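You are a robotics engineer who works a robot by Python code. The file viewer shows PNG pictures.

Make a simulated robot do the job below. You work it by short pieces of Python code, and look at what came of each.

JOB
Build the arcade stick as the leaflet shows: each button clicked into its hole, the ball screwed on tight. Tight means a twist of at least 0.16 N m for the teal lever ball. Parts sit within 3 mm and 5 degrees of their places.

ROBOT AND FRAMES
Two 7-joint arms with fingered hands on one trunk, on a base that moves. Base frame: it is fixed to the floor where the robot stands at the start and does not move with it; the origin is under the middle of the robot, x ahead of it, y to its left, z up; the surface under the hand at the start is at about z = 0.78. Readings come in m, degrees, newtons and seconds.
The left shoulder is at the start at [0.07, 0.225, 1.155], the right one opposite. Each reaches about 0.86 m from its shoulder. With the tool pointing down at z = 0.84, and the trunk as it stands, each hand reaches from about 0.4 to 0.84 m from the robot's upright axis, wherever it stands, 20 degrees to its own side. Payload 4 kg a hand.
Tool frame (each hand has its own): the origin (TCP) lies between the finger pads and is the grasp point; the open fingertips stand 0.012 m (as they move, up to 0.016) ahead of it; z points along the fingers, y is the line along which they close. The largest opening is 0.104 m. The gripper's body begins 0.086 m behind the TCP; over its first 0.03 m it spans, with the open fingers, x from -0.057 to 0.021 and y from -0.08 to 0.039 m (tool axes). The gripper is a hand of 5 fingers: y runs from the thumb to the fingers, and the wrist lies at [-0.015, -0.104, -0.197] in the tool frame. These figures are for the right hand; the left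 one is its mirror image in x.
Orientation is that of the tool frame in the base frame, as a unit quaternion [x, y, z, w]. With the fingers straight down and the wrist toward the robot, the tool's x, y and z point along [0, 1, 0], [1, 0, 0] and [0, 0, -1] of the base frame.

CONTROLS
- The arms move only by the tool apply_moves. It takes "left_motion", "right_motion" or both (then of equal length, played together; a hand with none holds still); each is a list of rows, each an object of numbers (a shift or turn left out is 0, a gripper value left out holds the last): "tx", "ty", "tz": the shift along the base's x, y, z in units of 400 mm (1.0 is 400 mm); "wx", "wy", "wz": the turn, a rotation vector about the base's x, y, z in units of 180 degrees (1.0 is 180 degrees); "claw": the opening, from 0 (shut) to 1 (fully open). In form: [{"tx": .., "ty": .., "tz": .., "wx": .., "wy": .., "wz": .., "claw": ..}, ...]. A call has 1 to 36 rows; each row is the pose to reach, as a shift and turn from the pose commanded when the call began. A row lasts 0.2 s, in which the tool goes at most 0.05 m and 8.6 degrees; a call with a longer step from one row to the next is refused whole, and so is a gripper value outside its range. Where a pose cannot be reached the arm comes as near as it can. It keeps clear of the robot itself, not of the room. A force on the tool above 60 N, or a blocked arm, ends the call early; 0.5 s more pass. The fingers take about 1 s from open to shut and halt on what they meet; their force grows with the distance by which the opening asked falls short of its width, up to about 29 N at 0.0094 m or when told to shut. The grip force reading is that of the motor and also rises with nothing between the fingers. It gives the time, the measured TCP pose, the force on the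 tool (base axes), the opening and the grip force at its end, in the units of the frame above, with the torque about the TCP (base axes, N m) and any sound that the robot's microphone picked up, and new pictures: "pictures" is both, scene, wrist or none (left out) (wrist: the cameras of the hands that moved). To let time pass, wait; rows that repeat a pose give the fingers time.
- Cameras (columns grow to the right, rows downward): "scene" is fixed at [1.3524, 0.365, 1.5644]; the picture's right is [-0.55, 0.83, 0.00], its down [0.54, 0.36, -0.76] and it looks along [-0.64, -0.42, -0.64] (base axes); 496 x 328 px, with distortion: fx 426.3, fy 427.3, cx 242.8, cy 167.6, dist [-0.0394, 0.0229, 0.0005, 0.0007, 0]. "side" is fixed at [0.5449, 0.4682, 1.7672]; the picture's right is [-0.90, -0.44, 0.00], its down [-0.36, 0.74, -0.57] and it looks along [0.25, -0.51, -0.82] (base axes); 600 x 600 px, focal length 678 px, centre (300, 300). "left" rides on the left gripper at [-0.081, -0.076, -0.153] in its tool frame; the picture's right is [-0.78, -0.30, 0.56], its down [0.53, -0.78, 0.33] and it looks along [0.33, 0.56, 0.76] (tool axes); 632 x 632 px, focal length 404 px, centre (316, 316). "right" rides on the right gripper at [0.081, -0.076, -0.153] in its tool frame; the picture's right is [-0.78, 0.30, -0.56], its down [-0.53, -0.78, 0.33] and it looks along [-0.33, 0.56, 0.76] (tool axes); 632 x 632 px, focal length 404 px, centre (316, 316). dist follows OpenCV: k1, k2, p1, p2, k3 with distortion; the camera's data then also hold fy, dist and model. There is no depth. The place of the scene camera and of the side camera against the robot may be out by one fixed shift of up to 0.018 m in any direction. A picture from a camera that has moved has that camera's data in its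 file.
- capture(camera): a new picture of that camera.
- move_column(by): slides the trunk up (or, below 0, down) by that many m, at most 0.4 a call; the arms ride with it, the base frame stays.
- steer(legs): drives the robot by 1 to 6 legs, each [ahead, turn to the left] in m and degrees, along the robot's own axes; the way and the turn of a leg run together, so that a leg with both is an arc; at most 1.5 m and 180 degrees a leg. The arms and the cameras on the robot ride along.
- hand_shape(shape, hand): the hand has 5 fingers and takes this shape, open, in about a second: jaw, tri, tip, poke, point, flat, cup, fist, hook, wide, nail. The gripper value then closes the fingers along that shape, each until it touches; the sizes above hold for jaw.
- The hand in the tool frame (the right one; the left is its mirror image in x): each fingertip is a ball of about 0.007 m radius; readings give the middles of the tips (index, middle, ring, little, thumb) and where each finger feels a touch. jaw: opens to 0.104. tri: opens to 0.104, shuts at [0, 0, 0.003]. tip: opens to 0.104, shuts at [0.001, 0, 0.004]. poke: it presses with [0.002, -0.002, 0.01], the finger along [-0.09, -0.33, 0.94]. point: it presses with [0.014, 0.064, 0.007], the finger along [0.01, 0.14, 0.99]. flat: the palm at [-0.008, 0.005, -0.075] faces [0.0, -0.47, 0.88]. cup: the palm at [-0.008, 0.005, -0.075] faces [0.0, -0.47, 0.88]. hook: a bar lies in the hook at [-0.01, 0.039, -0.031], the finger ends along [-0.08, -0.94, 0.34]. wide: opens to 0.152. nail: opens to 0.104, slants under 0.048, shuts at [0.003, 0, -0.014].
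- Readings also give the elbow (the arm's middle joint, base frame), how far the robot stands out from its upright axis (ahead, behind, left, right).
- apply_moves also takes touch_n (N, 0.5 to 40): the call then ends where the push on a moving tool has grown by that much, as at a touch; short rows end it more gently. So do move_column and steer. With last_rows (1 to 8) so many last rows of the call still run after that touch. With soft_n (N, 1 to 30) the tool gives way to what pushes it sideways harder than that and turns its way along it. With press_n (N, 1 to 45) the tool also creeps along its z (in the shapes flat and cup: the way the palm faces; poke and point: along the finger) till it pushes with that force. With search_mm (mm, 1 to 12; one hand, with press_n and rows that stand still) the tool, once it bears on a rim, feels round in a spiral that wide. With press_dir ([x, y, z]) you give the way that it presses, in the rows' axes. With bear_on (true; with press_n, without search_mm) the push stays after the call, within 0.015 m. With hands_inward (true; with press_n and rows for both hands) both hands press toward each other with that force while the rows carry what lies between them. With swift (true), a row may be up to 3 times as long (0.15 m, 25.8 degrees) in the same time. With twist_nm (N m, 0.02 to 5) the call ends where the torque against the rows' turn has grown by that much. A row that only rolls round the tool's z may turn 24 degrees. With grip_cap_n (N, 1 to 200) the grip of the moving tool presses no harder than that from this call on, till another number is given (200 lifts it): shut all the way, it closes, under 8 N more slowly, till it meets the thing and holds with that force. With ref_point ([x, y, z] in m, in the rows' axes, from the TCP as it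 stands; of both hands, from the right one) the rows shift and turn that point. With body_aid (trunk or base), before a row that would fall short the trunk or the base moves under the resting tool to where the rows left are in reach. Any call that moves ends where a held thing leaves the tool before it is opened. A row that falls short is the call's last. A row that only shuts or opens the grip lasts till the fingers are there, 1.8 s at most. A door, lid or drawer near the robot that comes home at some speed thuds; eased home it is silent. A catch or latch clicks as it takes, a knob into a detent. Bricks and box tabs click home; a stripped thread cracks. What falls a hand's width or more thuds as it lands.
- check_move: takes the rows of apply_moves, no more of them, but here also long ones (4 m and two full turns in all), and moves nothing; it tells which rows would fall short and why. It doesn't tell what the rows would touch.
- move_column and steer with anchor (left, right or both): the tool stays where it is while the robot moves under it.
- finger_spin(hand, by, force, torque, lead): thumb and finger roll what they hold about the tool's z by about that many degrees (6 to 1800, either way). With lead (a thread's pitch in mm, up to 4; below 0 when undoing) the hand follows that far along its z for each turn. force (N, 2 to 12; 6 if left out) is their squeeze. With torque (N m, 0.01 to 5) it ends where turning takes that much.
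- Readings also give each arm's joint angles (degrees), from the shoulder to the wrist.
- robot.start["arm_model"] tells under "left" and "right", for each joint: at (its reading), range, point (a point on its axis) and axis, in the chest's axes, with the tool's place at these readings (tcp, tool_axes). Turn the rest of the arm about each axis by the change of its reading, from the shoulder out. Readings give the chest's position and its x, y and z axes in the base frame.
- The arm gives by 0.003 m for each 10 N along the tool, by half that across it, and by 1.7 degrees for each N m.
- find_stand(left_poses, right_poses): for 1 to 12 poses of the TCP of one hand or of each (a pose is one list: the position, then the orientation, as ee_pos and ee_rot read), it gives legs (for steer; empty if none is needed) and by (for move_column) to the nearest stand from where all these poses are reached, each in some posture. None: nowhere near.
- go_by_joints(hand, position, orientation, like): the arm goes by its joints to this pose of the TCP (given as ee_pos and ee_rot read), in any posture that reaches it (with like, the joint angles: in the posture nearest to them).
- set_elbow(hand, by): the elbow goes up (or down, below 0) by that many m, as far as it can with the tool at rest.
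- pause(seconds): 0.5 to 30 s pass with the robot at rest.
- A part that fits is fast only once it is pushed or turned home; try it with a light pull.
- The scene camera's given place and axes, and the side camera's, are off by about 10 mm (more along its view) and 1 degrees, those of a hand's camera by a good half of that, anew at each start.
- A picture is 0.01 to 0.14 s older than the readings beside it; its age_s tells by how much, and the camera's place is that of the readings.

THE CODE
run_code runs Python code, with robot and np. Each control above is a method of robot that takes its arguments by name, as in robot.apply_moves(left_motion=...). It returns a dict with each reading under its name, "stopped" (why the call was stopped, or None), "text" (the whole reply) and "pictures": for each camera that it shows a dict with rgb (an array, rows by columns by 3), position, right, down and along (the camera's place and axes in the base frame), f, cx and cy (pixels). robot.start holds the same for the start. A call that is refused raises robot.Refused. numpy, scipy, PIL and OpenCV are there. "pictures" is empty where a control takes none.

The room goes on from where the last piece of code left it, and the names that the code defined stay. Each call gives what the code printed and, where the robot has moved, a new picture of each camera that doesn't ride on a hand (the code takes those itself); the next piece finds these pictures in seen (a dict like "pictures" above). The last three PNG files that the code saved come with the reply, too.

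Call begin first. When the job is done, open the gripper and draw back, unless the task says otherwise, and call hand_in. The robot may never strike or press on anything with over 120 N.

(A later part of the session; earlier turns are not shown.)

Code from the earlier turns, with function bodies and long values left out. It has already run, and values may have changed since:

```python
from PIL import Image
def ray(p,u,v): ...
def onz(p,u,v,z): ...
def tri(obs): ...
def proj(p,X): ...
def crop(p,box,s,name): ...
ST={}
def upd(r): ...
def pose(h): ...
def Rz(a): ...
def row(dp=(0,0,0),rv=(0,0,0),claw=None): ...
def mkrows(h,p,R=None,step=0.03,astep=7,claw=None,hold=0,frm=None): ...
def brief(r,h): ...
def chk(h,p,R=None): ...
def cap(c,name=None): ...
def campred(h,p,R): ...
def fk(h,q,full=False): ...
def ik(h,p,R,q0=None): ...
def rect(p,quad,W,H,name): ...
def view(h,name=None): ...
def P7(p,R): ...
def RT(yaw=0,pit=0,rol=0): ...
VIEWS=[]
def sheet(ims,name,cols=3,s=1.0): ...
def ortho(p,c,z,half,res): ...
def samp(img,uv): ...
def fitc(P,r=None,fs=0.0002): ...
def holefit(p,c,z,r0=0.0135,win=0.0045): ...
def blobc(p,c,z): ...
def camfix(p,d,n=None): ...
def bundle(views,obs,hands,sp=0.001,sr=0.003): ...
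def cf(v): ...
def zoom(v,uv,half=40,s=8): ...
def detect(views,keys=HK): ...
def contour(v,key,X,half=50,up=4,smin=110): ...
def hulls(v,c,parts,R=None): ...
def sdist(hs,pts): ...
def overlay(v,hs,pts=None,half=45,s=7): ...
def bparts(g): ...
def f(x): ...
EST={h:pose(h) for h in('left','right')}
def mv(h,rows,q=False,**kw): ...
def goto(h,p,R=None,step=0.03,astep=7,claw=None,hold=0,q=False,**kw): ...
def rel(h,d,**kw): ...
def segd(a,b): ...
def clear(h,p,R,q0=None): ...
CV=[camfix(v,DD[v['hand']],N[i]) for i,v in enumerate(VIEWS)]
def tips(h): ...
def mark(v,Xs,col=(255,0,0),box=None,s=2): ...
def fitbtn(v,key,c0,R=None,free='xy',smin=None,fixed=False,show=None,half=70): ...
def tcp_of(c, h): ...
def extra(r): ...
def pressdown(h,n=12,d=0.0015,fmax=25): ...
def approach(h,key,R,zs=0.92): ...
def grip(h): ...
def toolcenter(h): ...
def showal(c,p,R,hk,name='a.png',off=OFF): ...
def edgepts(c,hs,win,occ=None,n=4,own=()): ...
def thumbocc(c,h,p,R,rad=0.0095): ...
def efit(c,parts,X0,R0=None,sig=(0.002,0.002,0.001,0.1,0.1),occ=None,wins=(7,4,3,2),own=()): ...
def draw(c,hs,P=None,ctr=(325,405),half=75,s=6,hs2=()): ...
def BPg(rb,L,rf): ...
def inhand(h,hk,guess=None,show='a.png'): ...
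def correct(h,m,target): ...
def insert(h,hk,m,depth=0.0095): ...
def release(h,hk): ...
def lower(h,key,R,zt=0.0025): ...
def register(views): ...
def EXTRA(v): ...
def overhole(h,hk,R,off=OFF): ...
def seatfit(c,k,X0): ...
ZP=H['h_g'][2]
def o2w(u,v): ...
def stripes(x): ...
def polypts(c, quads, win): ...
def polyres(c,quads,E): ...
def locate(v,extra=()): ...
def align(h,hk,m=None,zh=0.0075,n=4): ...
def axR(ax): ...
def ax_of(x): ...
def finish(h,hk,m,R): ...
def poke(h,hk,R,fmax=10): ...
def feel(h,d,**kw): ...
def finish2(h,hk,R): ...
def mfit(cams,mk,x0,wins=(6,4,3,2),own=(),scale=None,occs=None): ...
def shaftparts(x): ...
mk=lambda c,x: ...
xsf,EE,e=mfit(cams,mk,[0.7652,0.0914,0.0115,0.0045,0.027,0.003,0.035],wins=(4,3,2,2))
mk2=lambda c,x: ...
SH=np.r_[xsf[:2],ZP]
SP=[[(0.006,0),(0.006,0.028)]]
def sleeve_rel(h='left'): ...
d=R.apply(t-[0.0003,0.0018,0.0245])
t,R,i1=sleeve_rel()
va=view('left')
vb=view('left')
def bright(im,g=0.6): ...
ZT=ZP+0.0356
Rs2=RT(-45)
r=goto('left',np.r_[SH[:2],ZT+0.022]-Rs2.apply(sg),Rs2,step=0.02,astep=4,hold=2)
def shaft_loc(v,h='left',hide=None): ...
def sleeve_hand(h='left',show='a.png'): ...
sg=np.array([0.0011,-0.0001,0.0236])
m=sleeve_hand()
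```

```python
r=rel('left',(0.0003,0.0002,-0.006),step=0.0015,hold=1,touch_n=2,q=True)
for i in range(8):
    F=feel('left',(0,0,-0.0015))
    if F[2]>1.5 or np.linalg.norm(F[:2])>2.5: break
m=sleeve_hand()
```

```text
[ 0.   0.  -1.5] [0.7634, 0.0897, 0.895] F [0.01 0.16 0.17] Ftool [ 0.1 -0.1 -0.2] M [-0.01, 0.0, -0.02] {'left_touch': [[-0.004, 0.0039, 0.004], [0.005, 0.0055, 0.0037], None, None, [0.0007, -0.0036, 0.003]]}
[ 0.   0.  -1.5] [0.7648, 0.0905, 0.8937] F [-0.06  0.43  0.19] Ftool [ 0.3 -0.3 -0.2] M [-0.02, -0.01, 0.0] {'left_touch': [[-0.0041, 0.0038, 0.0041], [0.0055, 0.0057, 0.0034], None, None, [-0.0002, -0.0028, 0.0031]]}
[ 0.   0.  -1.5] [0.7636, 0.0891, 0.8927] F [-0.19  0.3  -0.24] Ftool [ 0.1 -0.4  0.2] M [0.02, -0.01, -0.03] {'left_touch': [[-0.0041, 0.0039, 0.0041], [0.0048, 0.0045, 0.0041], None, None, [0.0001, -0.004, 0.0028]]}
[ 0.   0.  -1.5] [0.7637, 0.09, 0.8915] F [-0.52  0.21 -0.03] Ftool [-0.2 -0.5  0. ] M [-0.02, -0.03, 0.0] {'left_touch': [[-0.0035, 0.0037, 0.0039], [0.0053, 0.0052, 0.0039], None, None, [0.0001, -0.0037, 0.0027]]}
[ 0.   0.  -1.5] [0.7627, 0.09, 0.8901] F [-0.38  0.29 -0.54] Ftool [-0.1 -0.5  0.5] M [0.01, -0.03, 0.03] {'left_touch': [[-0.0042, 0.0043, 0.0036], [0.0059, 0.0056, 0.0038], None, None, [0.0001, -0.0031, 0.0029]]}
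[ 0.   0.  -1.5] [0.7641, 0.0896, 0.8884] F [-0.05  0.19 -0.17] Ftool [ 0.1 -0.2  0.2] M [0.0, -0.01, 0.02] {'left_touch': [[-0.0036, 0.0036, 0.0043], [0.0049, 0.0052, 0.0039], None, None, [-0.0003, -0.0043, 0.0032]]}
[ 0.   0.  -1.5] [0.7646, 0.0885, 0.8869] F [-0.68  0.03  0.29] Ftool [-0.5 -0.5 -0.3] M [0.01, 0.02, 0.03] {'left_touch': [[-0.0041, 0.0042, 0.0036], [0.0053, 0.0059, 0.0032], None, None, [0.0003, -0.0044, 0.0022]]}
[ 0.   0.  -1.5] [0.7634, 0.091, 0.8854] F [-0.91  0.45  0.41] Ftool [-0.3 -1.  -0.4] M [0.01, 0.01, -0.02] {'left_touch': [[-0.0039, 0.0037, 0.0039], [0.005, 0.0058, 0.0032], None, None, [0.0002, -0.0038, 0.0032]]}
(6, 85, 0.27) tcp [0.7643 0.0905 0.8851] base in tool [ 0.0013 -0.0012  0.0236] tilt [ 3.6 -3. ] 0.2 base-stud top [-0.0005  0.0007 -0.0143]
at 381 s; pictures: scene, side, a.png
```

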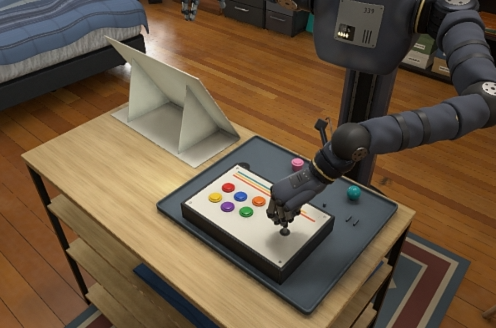

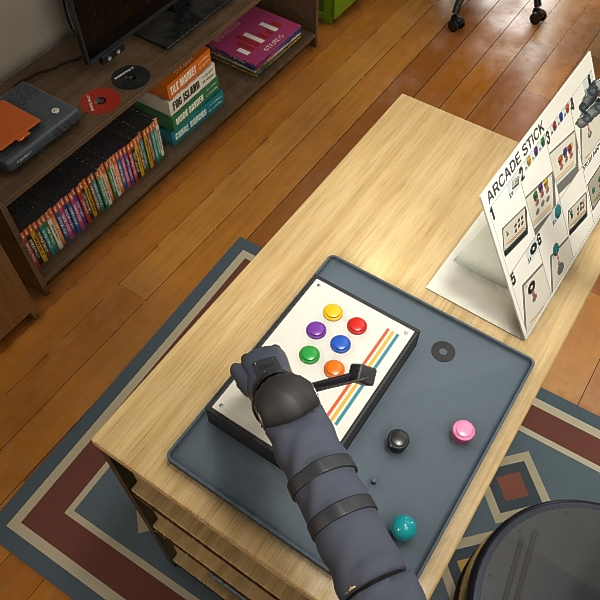

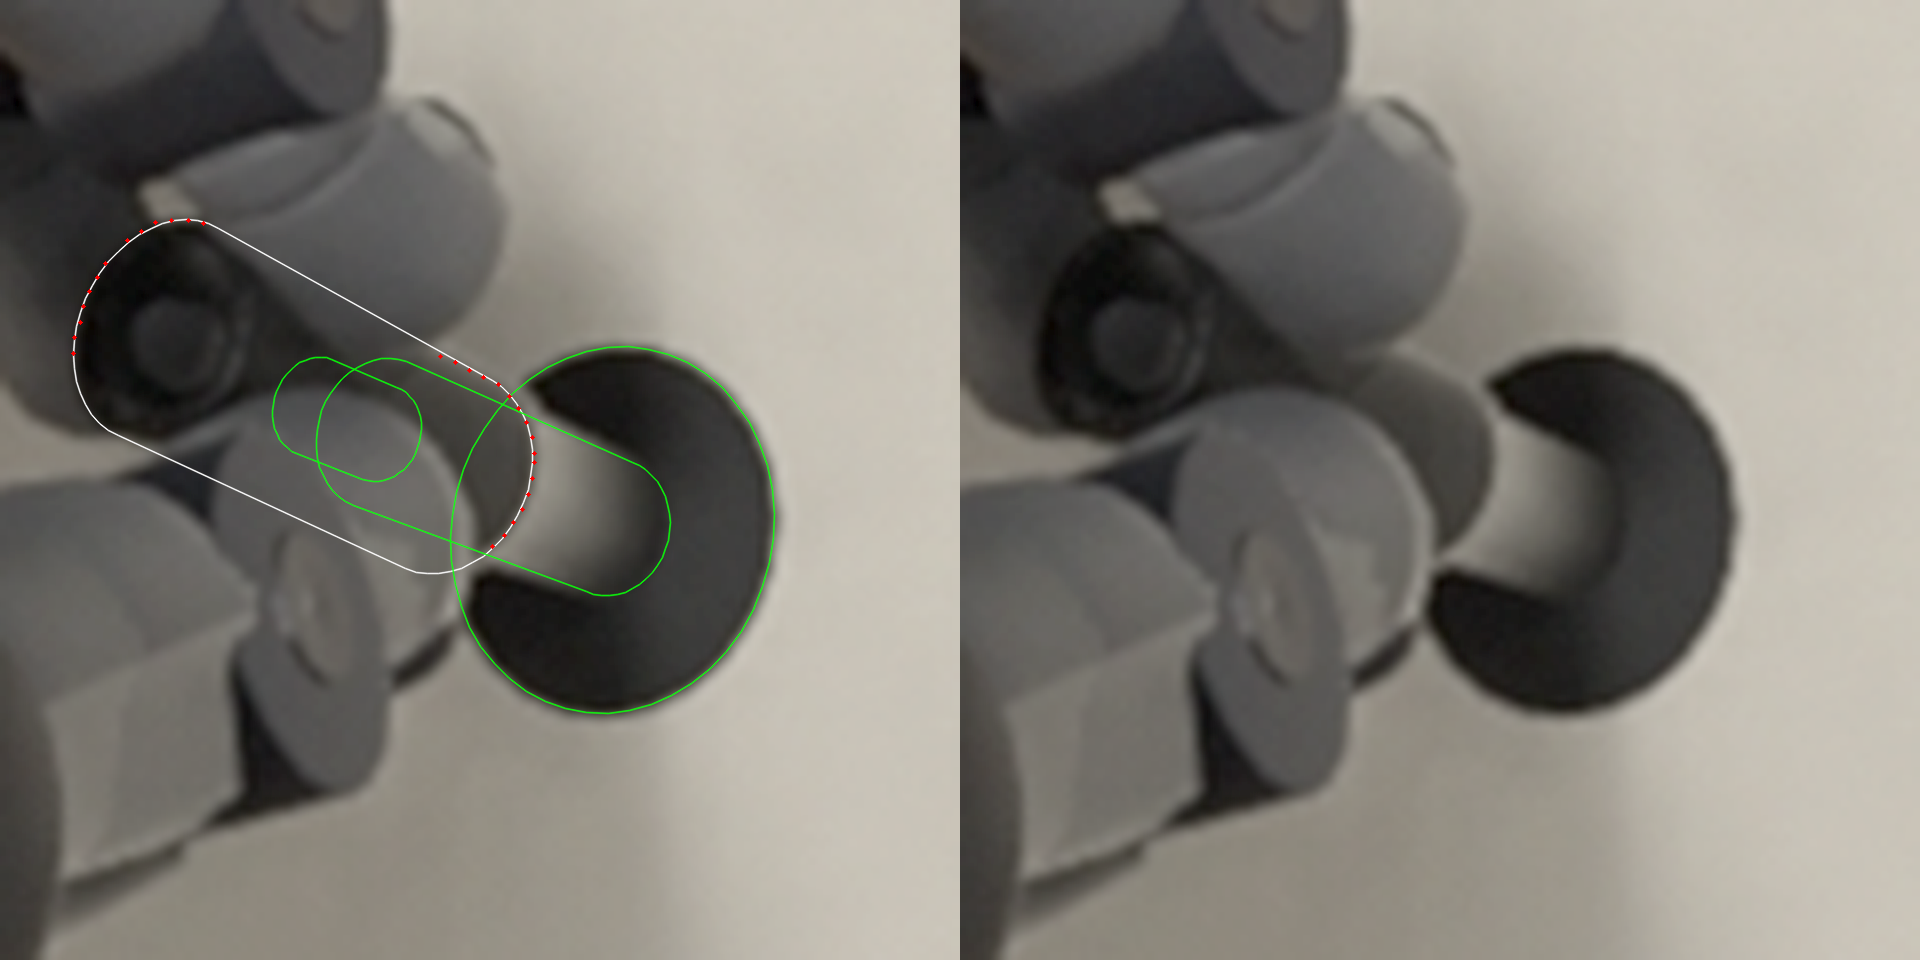

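```python
F=feel('left',(-0.0011,0.0008,0))
z=m['bot'][2]
for i in range(14):
    dz=-0.003 if z>ZP+0.005 else -0.001
    lat=np.clip(F[:2]*0.0004,-0.0007,0.0007)*(np.linalg.norm(F[:2])>0.7)
    F=feel('left',(lat[0],lat[1],dz));z+=dz
    if F[2]>2.5 or np.linalg.norm(F[:2])>3.5 or z<ZP-0.003: break
print(z-ZP)
m=sleeve_hand()
```

```text
[-1.1  0.8  0. ] [0.7625, 0.0896, 0.8842] F [ 0.12 -0.09  0.01] Ftool [ 0.   0.1 -0. ] M [-0.04, 0.02, -0.01] {'left_touch': [[-0.0054, 0.004, 0.0034], [0.0048, 0.0061, 0.0046], None, None, [0.0003, -0.0038, 0.0027]]}
[ 0. -0. -3.] [0.7632, 0.0905, 0.881] F [ 0.28 -0.22 -0.24] Ftool [0.  0.3 0.2] M [0.01, -0.05, -0.02] {'left_touch': [[-0.0052, 0.0036, 0.0037], [0.0039, 0.0059, 0.0044], None, None, [0.0001, -0.0039, 0.0035]]}
[ 0. -0. -3.] [0.763, 0.0905, 0.8787] F [ 0.3   0.15 -0.25] Ftool [0.3 0.1 0.2] M [0.02, 0.02, 0.0] {'left_touch': [[-0.005, 0.0041, 0.0036], [0.0049, 0.0057, 0.0049], None, None, [-0.0002, -0.0046, 0.0032]]}
[ 0.  0. -3.] [0.7631, 0.0911, 0.8756] F [ 0.47 -0.17  0.03] Ftool [ 0.2  0.5 -0. ] M [0.02, 0.0, -0.02] {'left_touch': [[-0.005, 0.0045, 0.0041], [0.005, 0.0066, 0.0053], None, None, [-0.0005, -0.0036, 0.0019]]}
[ 0. -0. -3.] [0.7622, 0.09, 0.8737] F [ 1.02  0.22 -0.14] Ftool [0.9 0.6 0.1] M [0.01, -0.05, 0.02] {'left_touch': [[-0.0041, 0.0034, 0.0038], [0.005, 0.0065, 0.0067], None, None, [-0.0002, -0.0043, 0.0033]]}
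[ 0.4  0.1 -3. ] [0.7627, 0.0911, 0.8697] F [-0.36  0.05 -0.37] Ftool [-0.2 -0.3  0.4] M [0.01, -0.02, 0.01] {'left_touch': [[-0.0057, 0.0036, 0.0033], [0.0057, 0.0061, 0.0049], None, None, [-0.0005, -0.0041, 0.0019]]}
[-0.  0. -3.] [0.7636, 0.0906, 0.8662] F [-0.69  0.04  0.27] Ftool [-0.5 -0.5 -0.3] M [0.0, 0.0, 0.0] {'left_touch': [[-0.0051, 0.0031, 0.0037], [0.0047, 0.0065, 0.0053], None, None, [-0.0001, -0.0038, 0.0026]]}
[-0.  0. -1.] [0.7629, 0.0906, 0.8669] F [-0.53 -0.1   0.39] Ftool [-0.5 -0.3 -0.4] M [0.06, -0.02, 0.0] {'left_touch': [[-0.0053, 0.0045, 0.0029], [0.0047, 0.0065, 0.0053], None, None, [-0.0006, -0.0045, 0.0018]]}
[-0. -0. -1.] [0.7631, 0.0914, 0.8654] F [0.56 0.42 0.41] Ftool [ 0.7  0.1 -0.4] M [-0.02, 0.02, -0.02] {'left_touch': [[-0.0058, 0.0035, 0.0043], [0.0049, 0.0057, 0.0061], None, None, [-0.0006, -0.0042, 0.0023]]}
[ 0.2  0.2 -1. ] [0.7627, 0.0913, 0.8639] F [ 0.31 -0.16  2.24] Ftool [ 0.1  0.4 -2.2] M [0.03, -0.02, 0.0] {'left_touch': [[-0.0048, 0.0041, 0.0046], [0.0043, 0.0064, 0.006], None, None, [-0.0001, -0.0041, 0.0034]]}
[ 0. -0. -1.] [0.7628, 0.0912, 0.8638] F [-0.12  0.14  2.31] Ftool [-0.  -0.1 -2.3] M [0.01, -0.05, 0.01] {'left_touch': [[-0.005, 0.0041, 0.0036], [0.005, 0.0058, 0.0059], None, None, [-0.0006, -0.0043, 0.0027]]}
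[-0.  0. -1.] [0.7634, 0.0907, 0.8639] F [-0.21  0.69  3.88] Ftool [ 0.3 -0.5 -3.9] M [-0.01, -0.07, 0.02] {'left_touch': [[-0.0043, 0.0033, 0.0045], [0.0048, 0.0053, 0.0055], None, None, [0.0016, -0.0045, 0.0022]]}
-0.0016515266113313887
(6, 88, 0.31) tcp [0.7632 0.0912 0.8638] base in tool [0.0012 0.0008 0.0236] tilt [-1.7  0.8] 0.55 base-stud top [-0.0002 -0.0002 -0.0355]
at 397 s; pictures: scene, side, a.png
```

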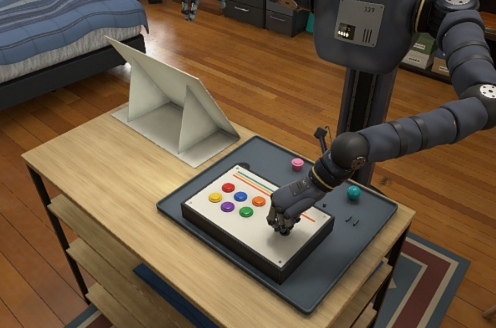

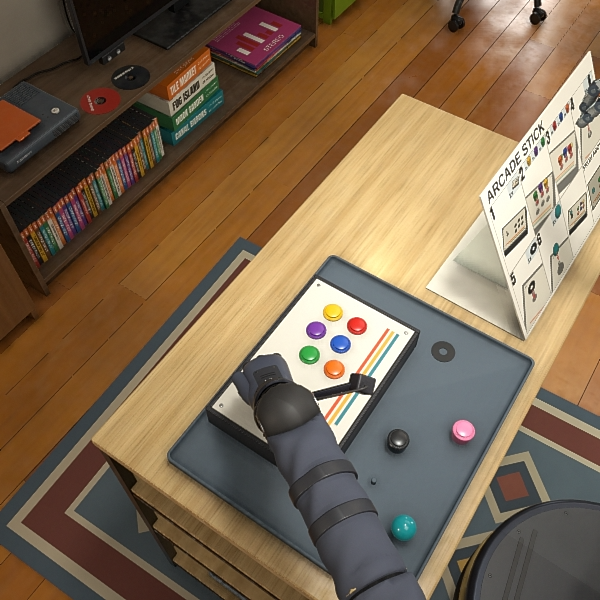

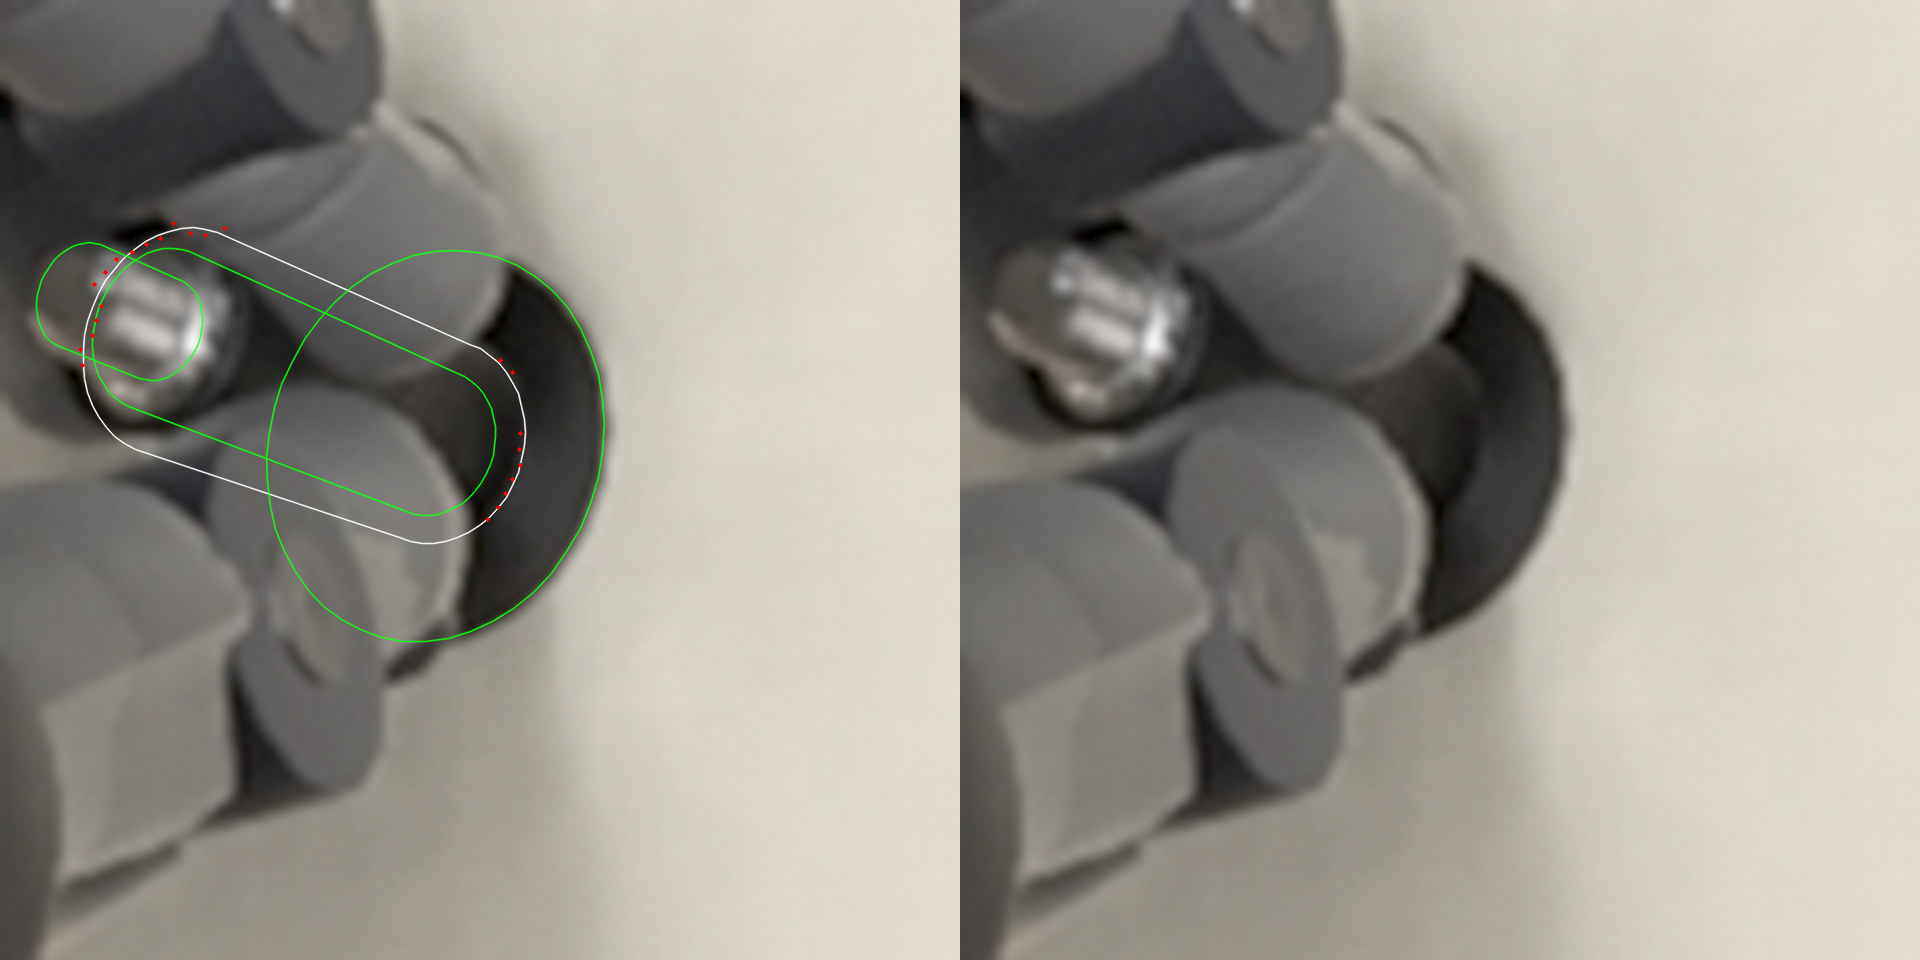

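```python
for i in range(2):
    F=feel('left',(0,0,-0.001))
    if F[2]>6.5: break
r=rel('left',(0,0,0.003),step=0.001,q=True)
r=mv('left',[row(claw=0.15),row(claw=0.28),row(claw=0.28)],q=True);print(extra(r))
r=rel('left',(0,0,0.055),step=0.01,hold=1,q=True)
v=view('left');c,n=locate(v,EXTRA(v))
im1=draw(c,hulls(c,SH,SP),ctr=proj(c,SH+[0,0,0.016]),half=50,s=8)
r=goto('left',(0.62,-0.08,0.93),RT(-20),q=True,claw=0.6,hold=1)
WV=[]
for p,R in[((0.575,-0.115,0.88),RT(-20)),((0.57,-0.10,0.87),RT(-55))]:
    r=goto('left',p,R,q=True,hold=2);v=view('left');WV.append(locate(v,EXTRA(v))[0])
WA=np.array([0.5725,-0.1437,0.789])
sheet([im1]+[zoom(c,proj(c,WA),50,8) for c in WV],'a.png',3,s=0.8)
```

```text
[ 0.  0. -1.] [0.7634, 0.0905, 0.8635] F [-0.02  0.61  5.35] Ftool [ 0.3 -0.3 -5.4] M [-0.03, -0.06, 0.0] {'left_touch': [[-0.0034, 0.0024, 0.0043], [0.0046, 0.0054, 0.0064], None, None, [0.0007, -0.0047, 0.0015]]}
[ 0.  0. -1.] [0.7631, 0.0907, 0.8635] F [0.54 0.15 5.08] Ftool [ 0.4  0.4 -5.1] M [0.0, -0.05, 0.03] {'left_touch': [[-0.004, 0.0028, 0.0041], [0.0045, 0.0058, 0.0061], None, None, [0.0005, -0.0034, 0.0015]]}
{}
at 410 s; pictures: scene, side, a.png
```

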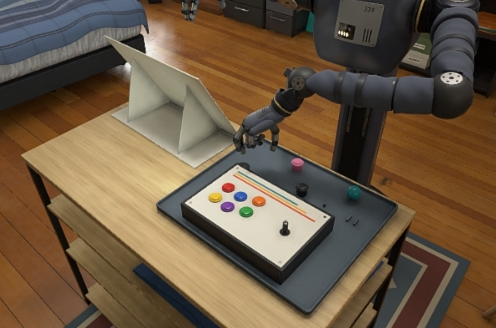

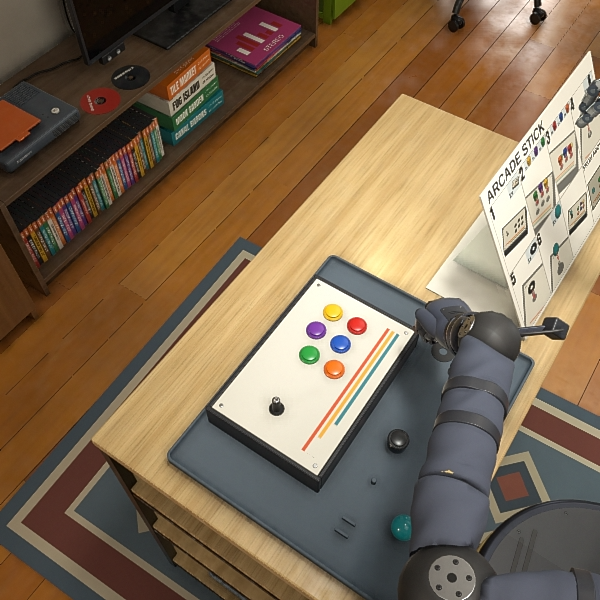

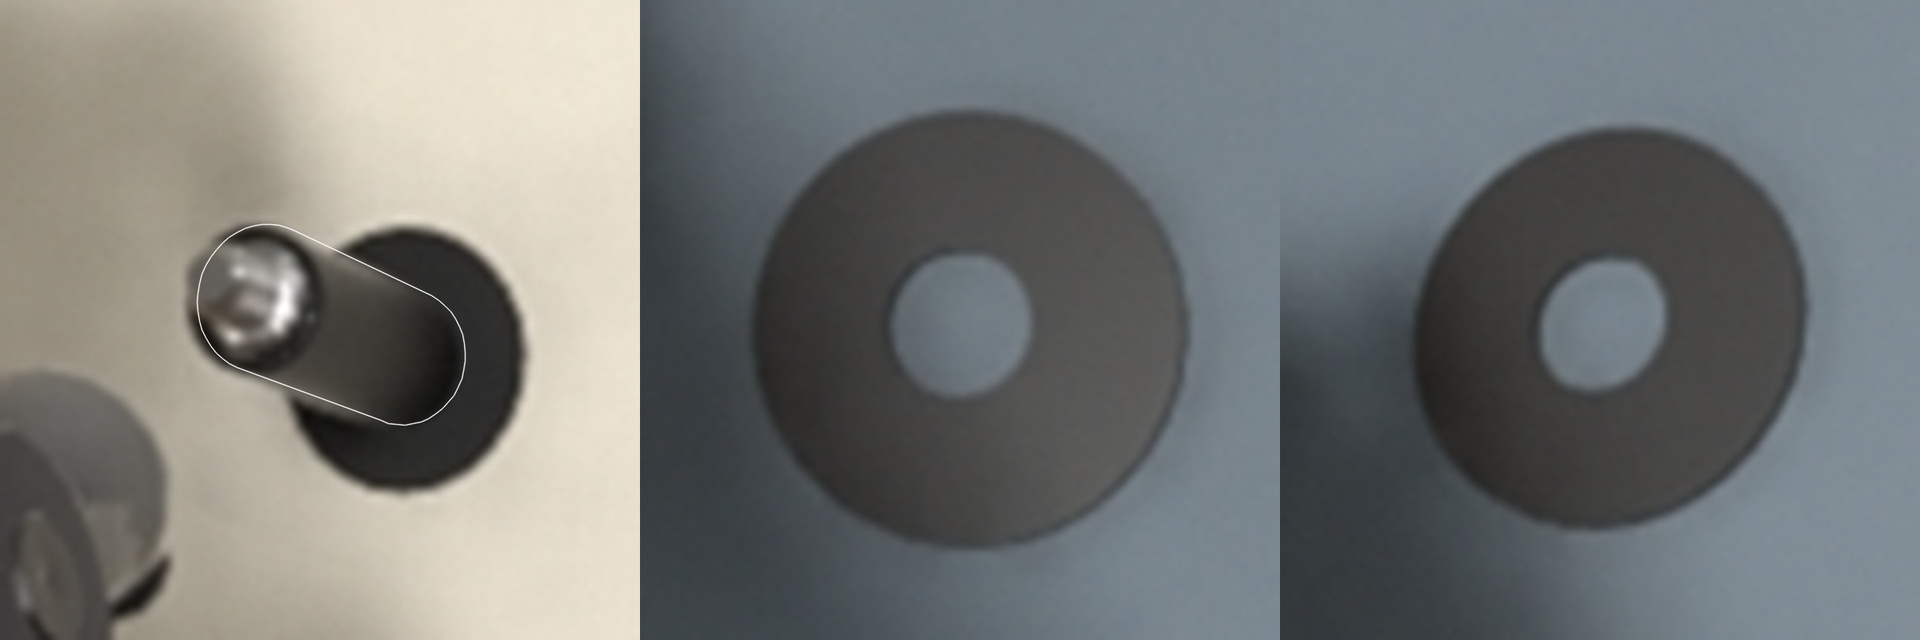

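```python
mkw=lambda c,x:hulls(c,x[:3],[[(x[3],0)],[(x[4],0)]])
xw,EE,e=mfit(WV+[CV[12],CV[13],CV[11]],mkw,[0.5725,-0.1437,0.789,0.018,0.0065],own=(0,1));print(xw.round(4),e)
r=upd(robot.hand_shape(shape='nail',hand='left'));print(r['left_fingertips'],r['left_width'])
ims=[]
for cl in(0.6,0.46,0.42,0.34,0.2):
    r=mv('left',[row(claw=cl)]*4,q=True);print(cl,r['left_width'],r['left_fingertips'][0],r['left_fingertips'][4],r['left_fingertips'][1])
    ims.append(zoom(view('left'),(320,400),130,2.4))
sheet(ims,'a.png',3)
```

```text
[ 0.5727 -0.1436  0.7894  0.02    0.0065] 0.24493897695749922
[[-0.0006, 0.0572, 0.003], [0.0091, -0.004, -0.0441], [0.0255, -0.0068, -0.0555], [0.0374, -0.0079, -0.0611], [-0.0001, -0.0594, 0.0019]] 0.097
0.6 0.0627 [-0.0003, 0.0379, -0.0033] [-0.0002, -0.0387, -0.0042] [0.0093, -0.0039, -0.0469]
0.46 0.0486 [-0.0004, 0.0309, -0.0141] [-0.0007, -0.0317, -0.0143] [0.0093, -0.0039, -0.0469]
0.42 0.0432 [-0.0006, 0.029, -0.0131] [-0.0008, -0.0306, -0.0148] [0.0093, -0.0039, -0.0469]
0.34 0.0356 [-0.0023, 0.0249, -0.0142] [-0.0007, -0.0248, -0.0144] [0.0093, -0.0039, -0.0469]
0.2 0.021 [-0.0031, 0.0179, -0.0141] [-0.0018, -0.0177, -0.0154] [0.0093, -0.0039, -0.0469]
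at 419 s; pictures: scene, side, a.png
```

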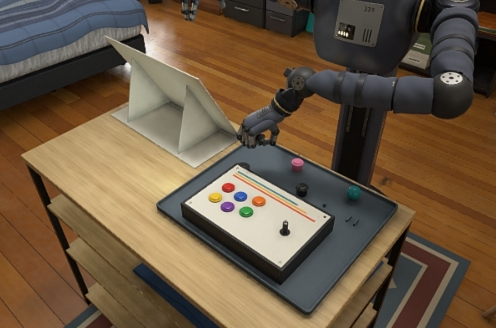

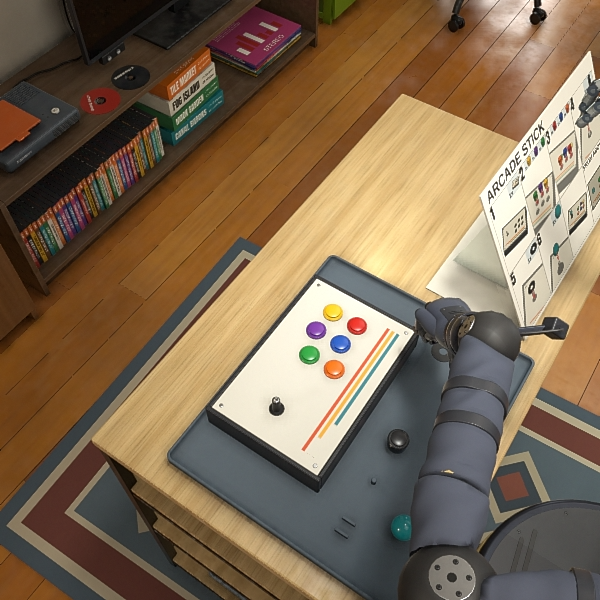

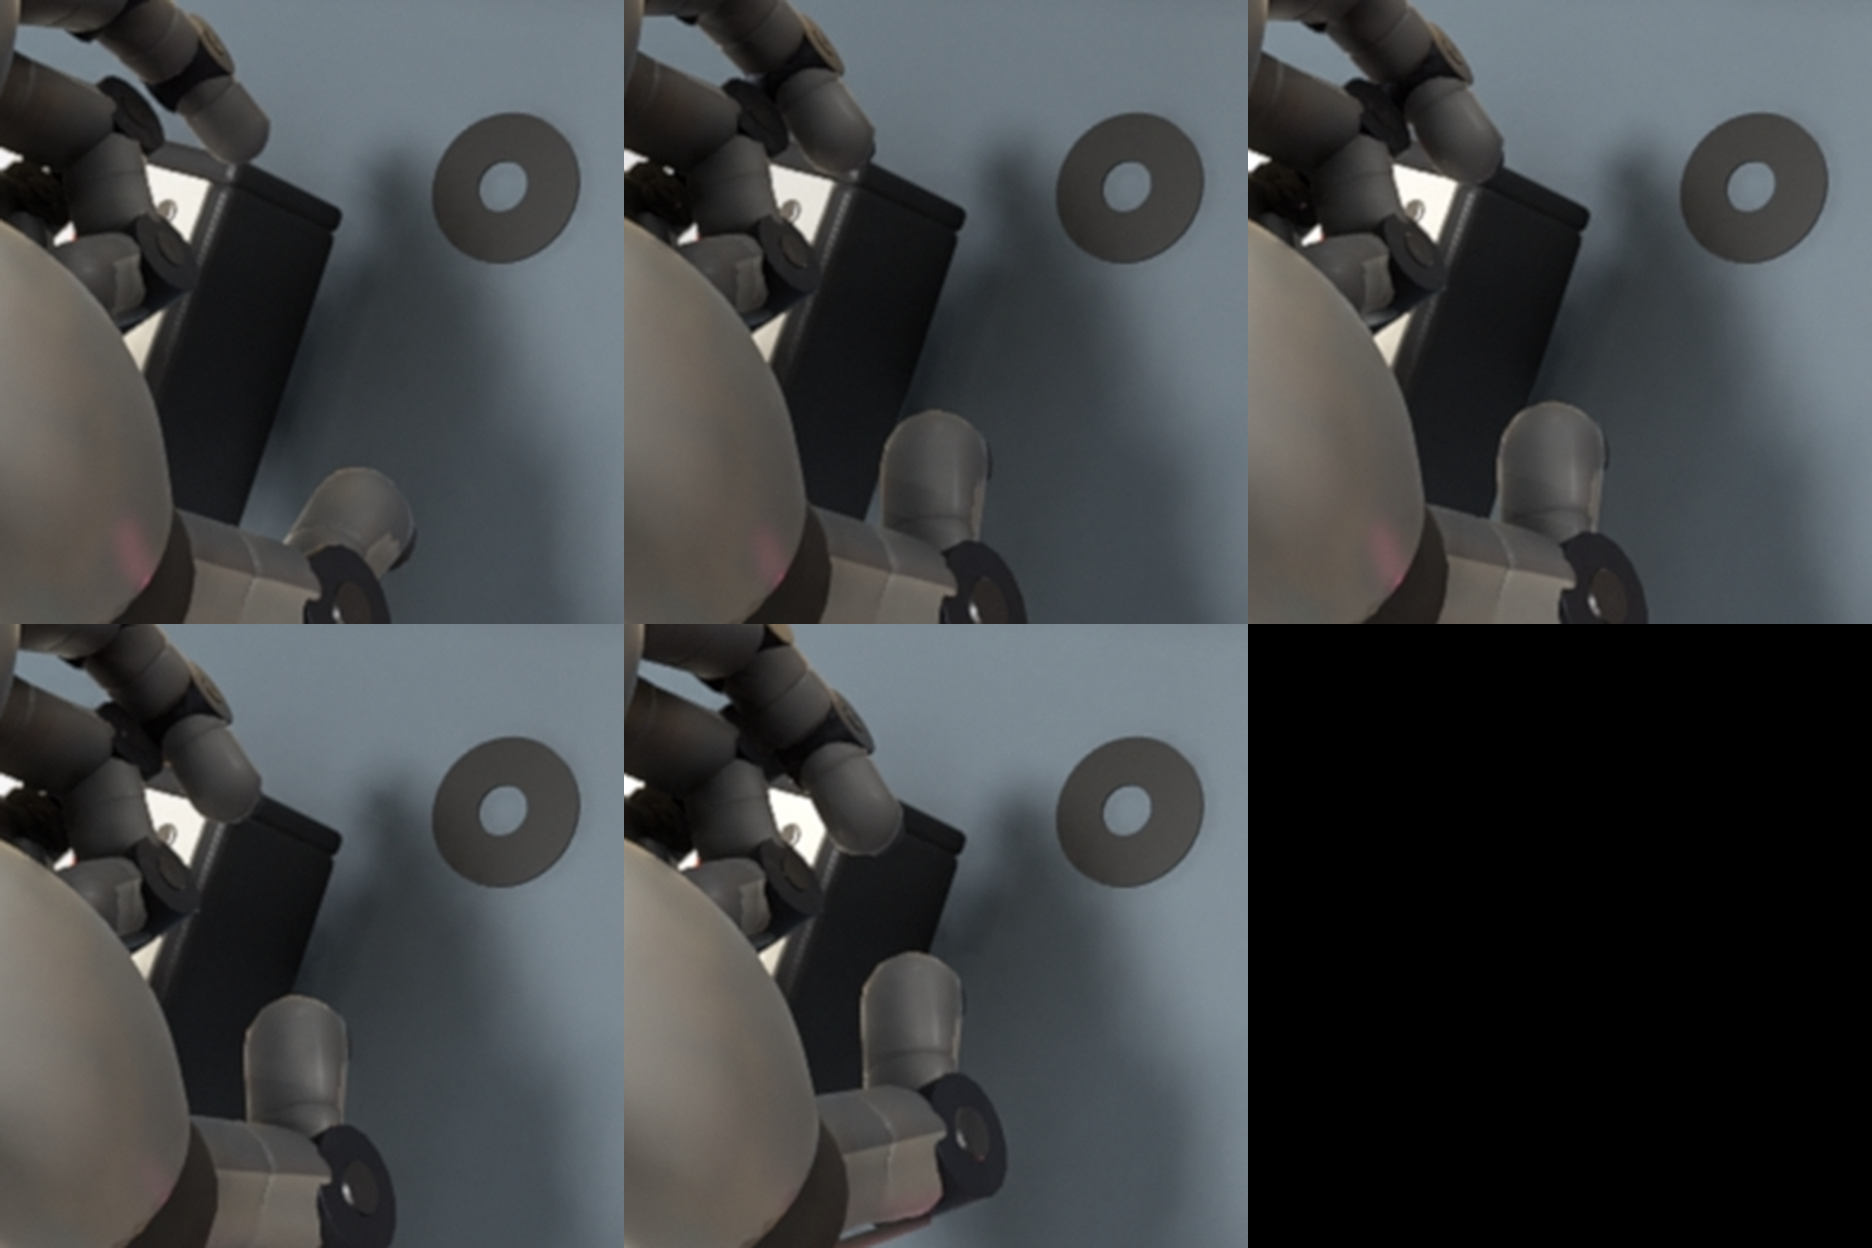

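```python
WA=xw[:3].copy()
r=rel('left',(0,0,0.09),q=True)
r=goto('left',(0.60,0.30,1.0),RT(-20),q=True,claw=0.5)
r=upd(robot.hand_shape(shape='nail',hand='right'))
EST['right']=pose('right')
Rw=RT(-40)
print(clear('right',WA+[0,0,-0.005],Rw))
r=goto('right',(0.50,-0.12,1.12),RT(-25),q=True,claw=0.46)
r=goto('right',np.r_[WA[:2],0.93],Rw,q=True);print(r['right_joint angles'],r['right_elbow'])
r=goto('right',np.r_[WA[:2],0.83],Rw,step=0.015,hold=2);print(r['right_joint angles'],r['right_elbow'],r['right_fingertips'],r['right_width'])
def washer_rel(h='right',X0=None):
    v=view(h);c=cf(v);p,R=tcp_of(c,h)
    X,Rb,hs,P,e=efit(c,[[(0.02,0)],[(0.0065,0)]],WA if X0 is None else X0,sig=(0.003,0.003,0.0005,0.002,0.002),own=(0,1),wins=(6,3,2))
    t=R.inv().apply(X-p);print('washer in tool',t.round(4),round(e,2),X.round(4),p.round(4),EST[h][0].round(4));return t,R,draw(c,hs,P,ctr=(300,400),half=130,s=3.5)
t,R,i1=washer_rel();Image.fromarray(i1).save('a.png')
```

```text
{'err': np.float64(0.0), 'q': [79.0, 31.0, -109.0, 112.0, -138.0, 95.0, -50.0], 'elbow': [0.446, -0.378, 1.087], 'upper': np.float64(0.134), 'fore': np.float64(0.111), 'hand': np.float64(0.125)}
[109.3, 30.7, -116.2, 121.0, -112.8, 91.1, -49.3] [0.4391, -0.3766, 1.2342]
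right t 431.2 stop None pos [0.5732, -0.1429, 0.8292] rot [0.907, 0.421, 0.001, -0.002] F [-0.2, 0.6, 0.1] M [-0.03, 0.02, -0.01] w 0.0478 g 0.0
    left_mean force : [-0.22, 0.23, 0.05]
    right_mean force : [0.14, -0.08, -0.16]
    right joints allow a turn about the tool's z of : [250.0, -90.0]
[97.9, 26.3, -123.5, 116.1, -124.5, 86.1, -41.7] [0.4624, -0.356, 1.1788] [[0.0011, 0.031, -0.0143], [-0.0092, -0.0038, -0.048], [-0.025, -0.0074, -0.0545], [-0.0354, -0.0082, -0.0611], [0.0009, -0.0316, -0.0141]] 0.0478
washer in tool [-0.0013  0.0014  0.0399] 0.23 [ 0.5716 -0.1442  0.7896] [ 0.5715 -0.1425  0.8295] [ 0.5728 -0.1434  0.8298]
at 431 s; pictures: scene, side, a.png
```

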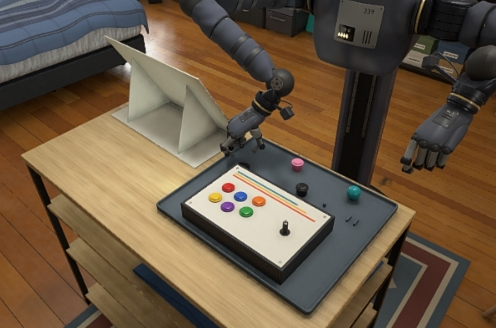

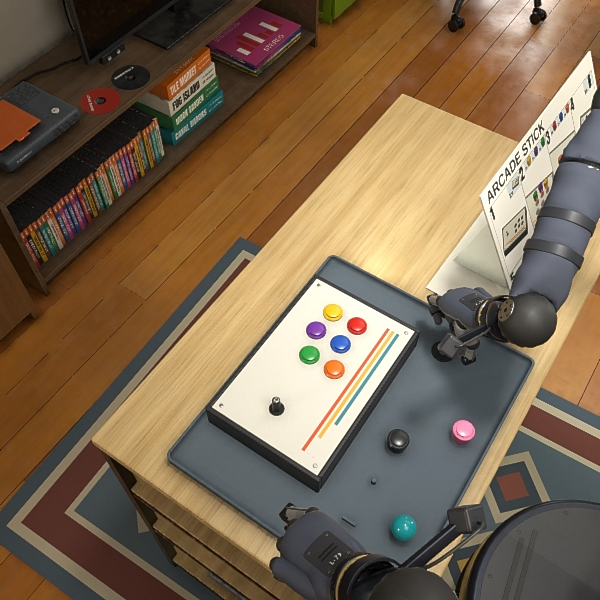

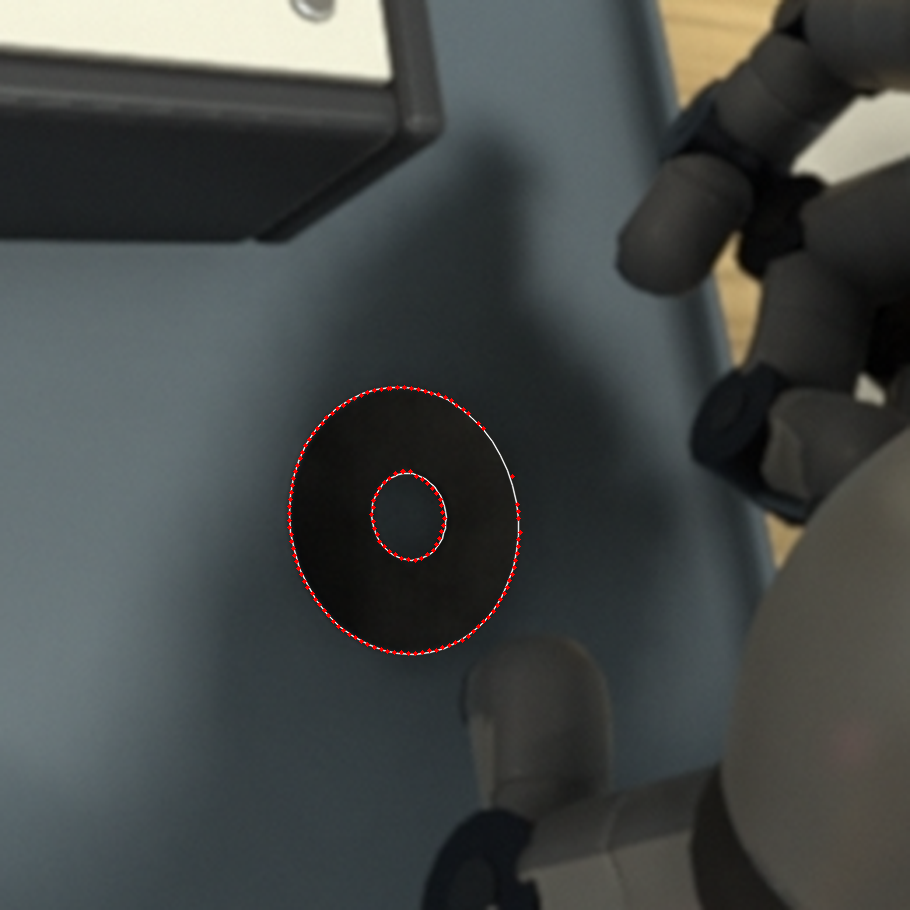

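```python
d=R.apply(t-[0.0012,-0.0003,t[2]])
r=rel('right',(d[0],d[1],0.7875-0.8297),step=0.005,hold=2,touch_n=2.5)
t,R,i1=washer_rel()
d=R.apply(t-[0.0012,-0.0003,t[2]])
if np.linalg.norm(d)>0.0007:
    r=rel('right',(d[0],d[1],0),hold=2);t,R,i1=washer_rel()
Image.fromarray(np.array(bright(i1,0.7))).save('a.png')
```

```text
right t 433.7 stop None pos [0.5725, -0.1453, 0.7863] rot [0.907, 0.421, 0.001, -0.002] F [0.0, -0.4, 0.4] M [-0.01, -0.01, -0.02] w 0.0478 g 0.0
    left_mean force : [-0.09, 0.24, -0.16]
    right_mean force : [0.16, 0.24, -0.45]
    right joints allow a turn about the tool's z of : [260.0, -90.0]
washer in tool [ 0.002  -0.0003 -0.0028] 0.23 [ 0.5734 -0.1436  0.7895] [ 0.5723 -0.1453  0.7867] [ 0.5725 -0.1461  0.7873]
right t 434.4 stop None pos [0.5742, -0.1444, 0.7849] rot [0.907, 0.421, 0.001, -0.002] F [-0.8, 0.4, 0.5] M [0.01, -0.01, 0.0] w 0.0478 g 0.0
    left_mean force : [0.12, 0.21, 0.04]
    right_mean force : [0.29, 0.02, -0.26]
    right joints allow a turn about the tool's z of : [260.0, -90.0]
washer in tool [ 0.001  -0.0006 -0.003 ] 0.25 [ 0.5734 -0.1442  0.7893] [ 0.5732 -0.1453  0.7863] [ 0.5733 -0.1453  0.7867]
at 434 s; pictures: scene, side, a.png
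```

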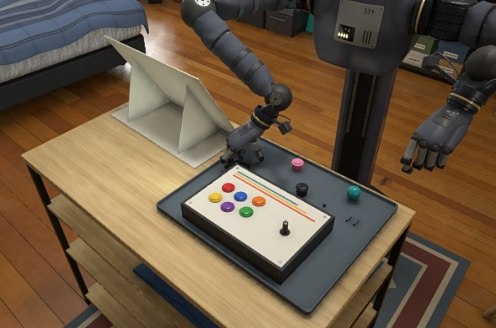

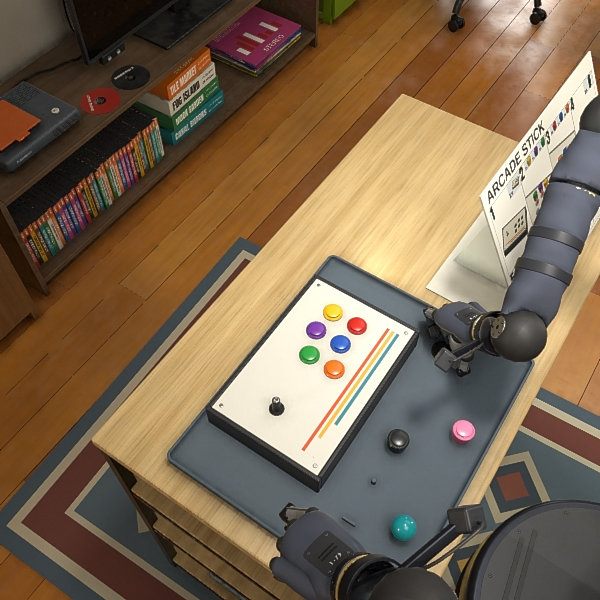

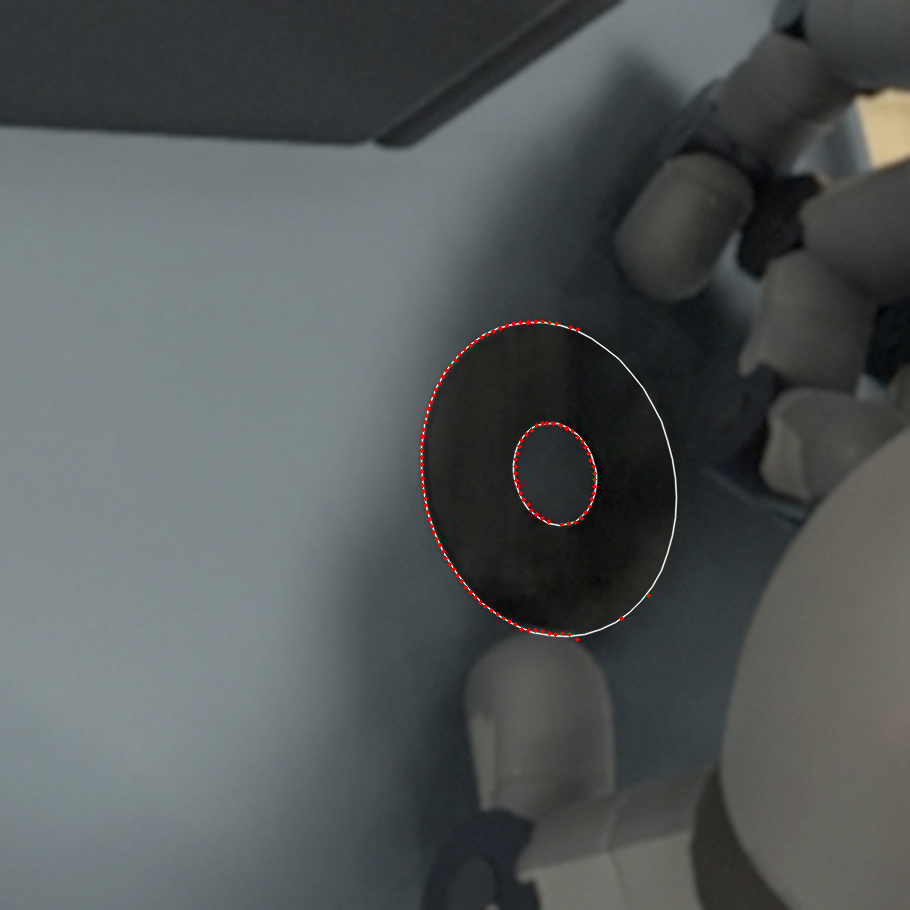

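```python
r=mv('right',[row()]*8,press_n=3);print(r['right_fingertips'])
r=mv('right',[row(claw=0.0)]*6,press_n=3,grip_cap_n=5);print(r['right_fingertips'])
va=view('right')
r=rel('right',(0,0,0.016),step=0.008,hold=1);print(r['right_fingertips'])
vb=view('right')
sheet([bright(zoom(x,(325,405),95,4.5),0.6) for x in(va,vb)],'a.png',2)
```

```text
right t 436.3 stop None pos [0.5732, -0.1456, 0.7809] rot [0.907, 0.421, 0.001, -0.002] F [-0.1, -0.4, 2.4] M [0.02, 0.01, 0.01] w 0.0478 g 0.1
    left_mean force : [0.16, 0.07, 0.12]
    right_mean force : [-0.07, -0.22, 1.57]
    right_touch : [[0.0037, 0.0274, -0.0054], None, None, None, [-0.0029, -0.027, -0.0061]]
    right joints allow a turn about the tool's z of : [260.0, -90.0]
[[0.0011, 0.031, -0.0143], [-0.0092, -0.0038, -0.048], [-0.025, -0.0074, -0.0545], [-0.0354, -0.0082, -0.0611], [0.0009, -0.0316, -0.0141]]
right t 438.0 stop None pos [0.5748, -0.1437, 0.7827] rot [0.907, 0.421, 0.001, -0.002] F [-1.1, -1.1, 2.8] M [-0.02, -0.04, 0.03] w 0.0344 g 4.7
    left_mean force : [0.1, 0.02, 0.21]
    right_mean force : [-0.08, -0.37, 2.33]
    right_touch : [[0.001, 0.0203, -0.0074], None, None, None, [0.0021, -0.0213, -0.0079]]
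    right joints allow a turn about the tool's z of : [260.0, -90.0]
[[0.002, 0.0243, -0.0138], [-0.0088, -0.0041, -0.0532], [-0.0233, -0.0069, -0.0621], [-0.0364, -0.0078, -0.0664], [0.0021, -0.0264, -0.0147]]
right t 439.0 stop None pos [0.5736, -0.1456, 0.796] rot [0.907, 0.421, 0.001, -0.002] F [0.2, -0.2, 0.5] M [0.01, -0.02, -0.03] w 0.0338 g 4.3
    right_touch : [[-0.0012, 0.0195, -0.0072], None, None, None, [0.0019, -0.02, -0.0086]]
    right joints allow a turn about the tool's z of : [250.0, -90.0]
[[0.002, 0.0243, -0.0138], [-0.0087, -0.0019, -0.0579], [-0.0253, -0.0061, -0.0642], [-0.0373, -0.0059, -0.069], [0.0021, -0.0264, -0.0147]]
at 439 s; pictures: scene, side, a.png
```

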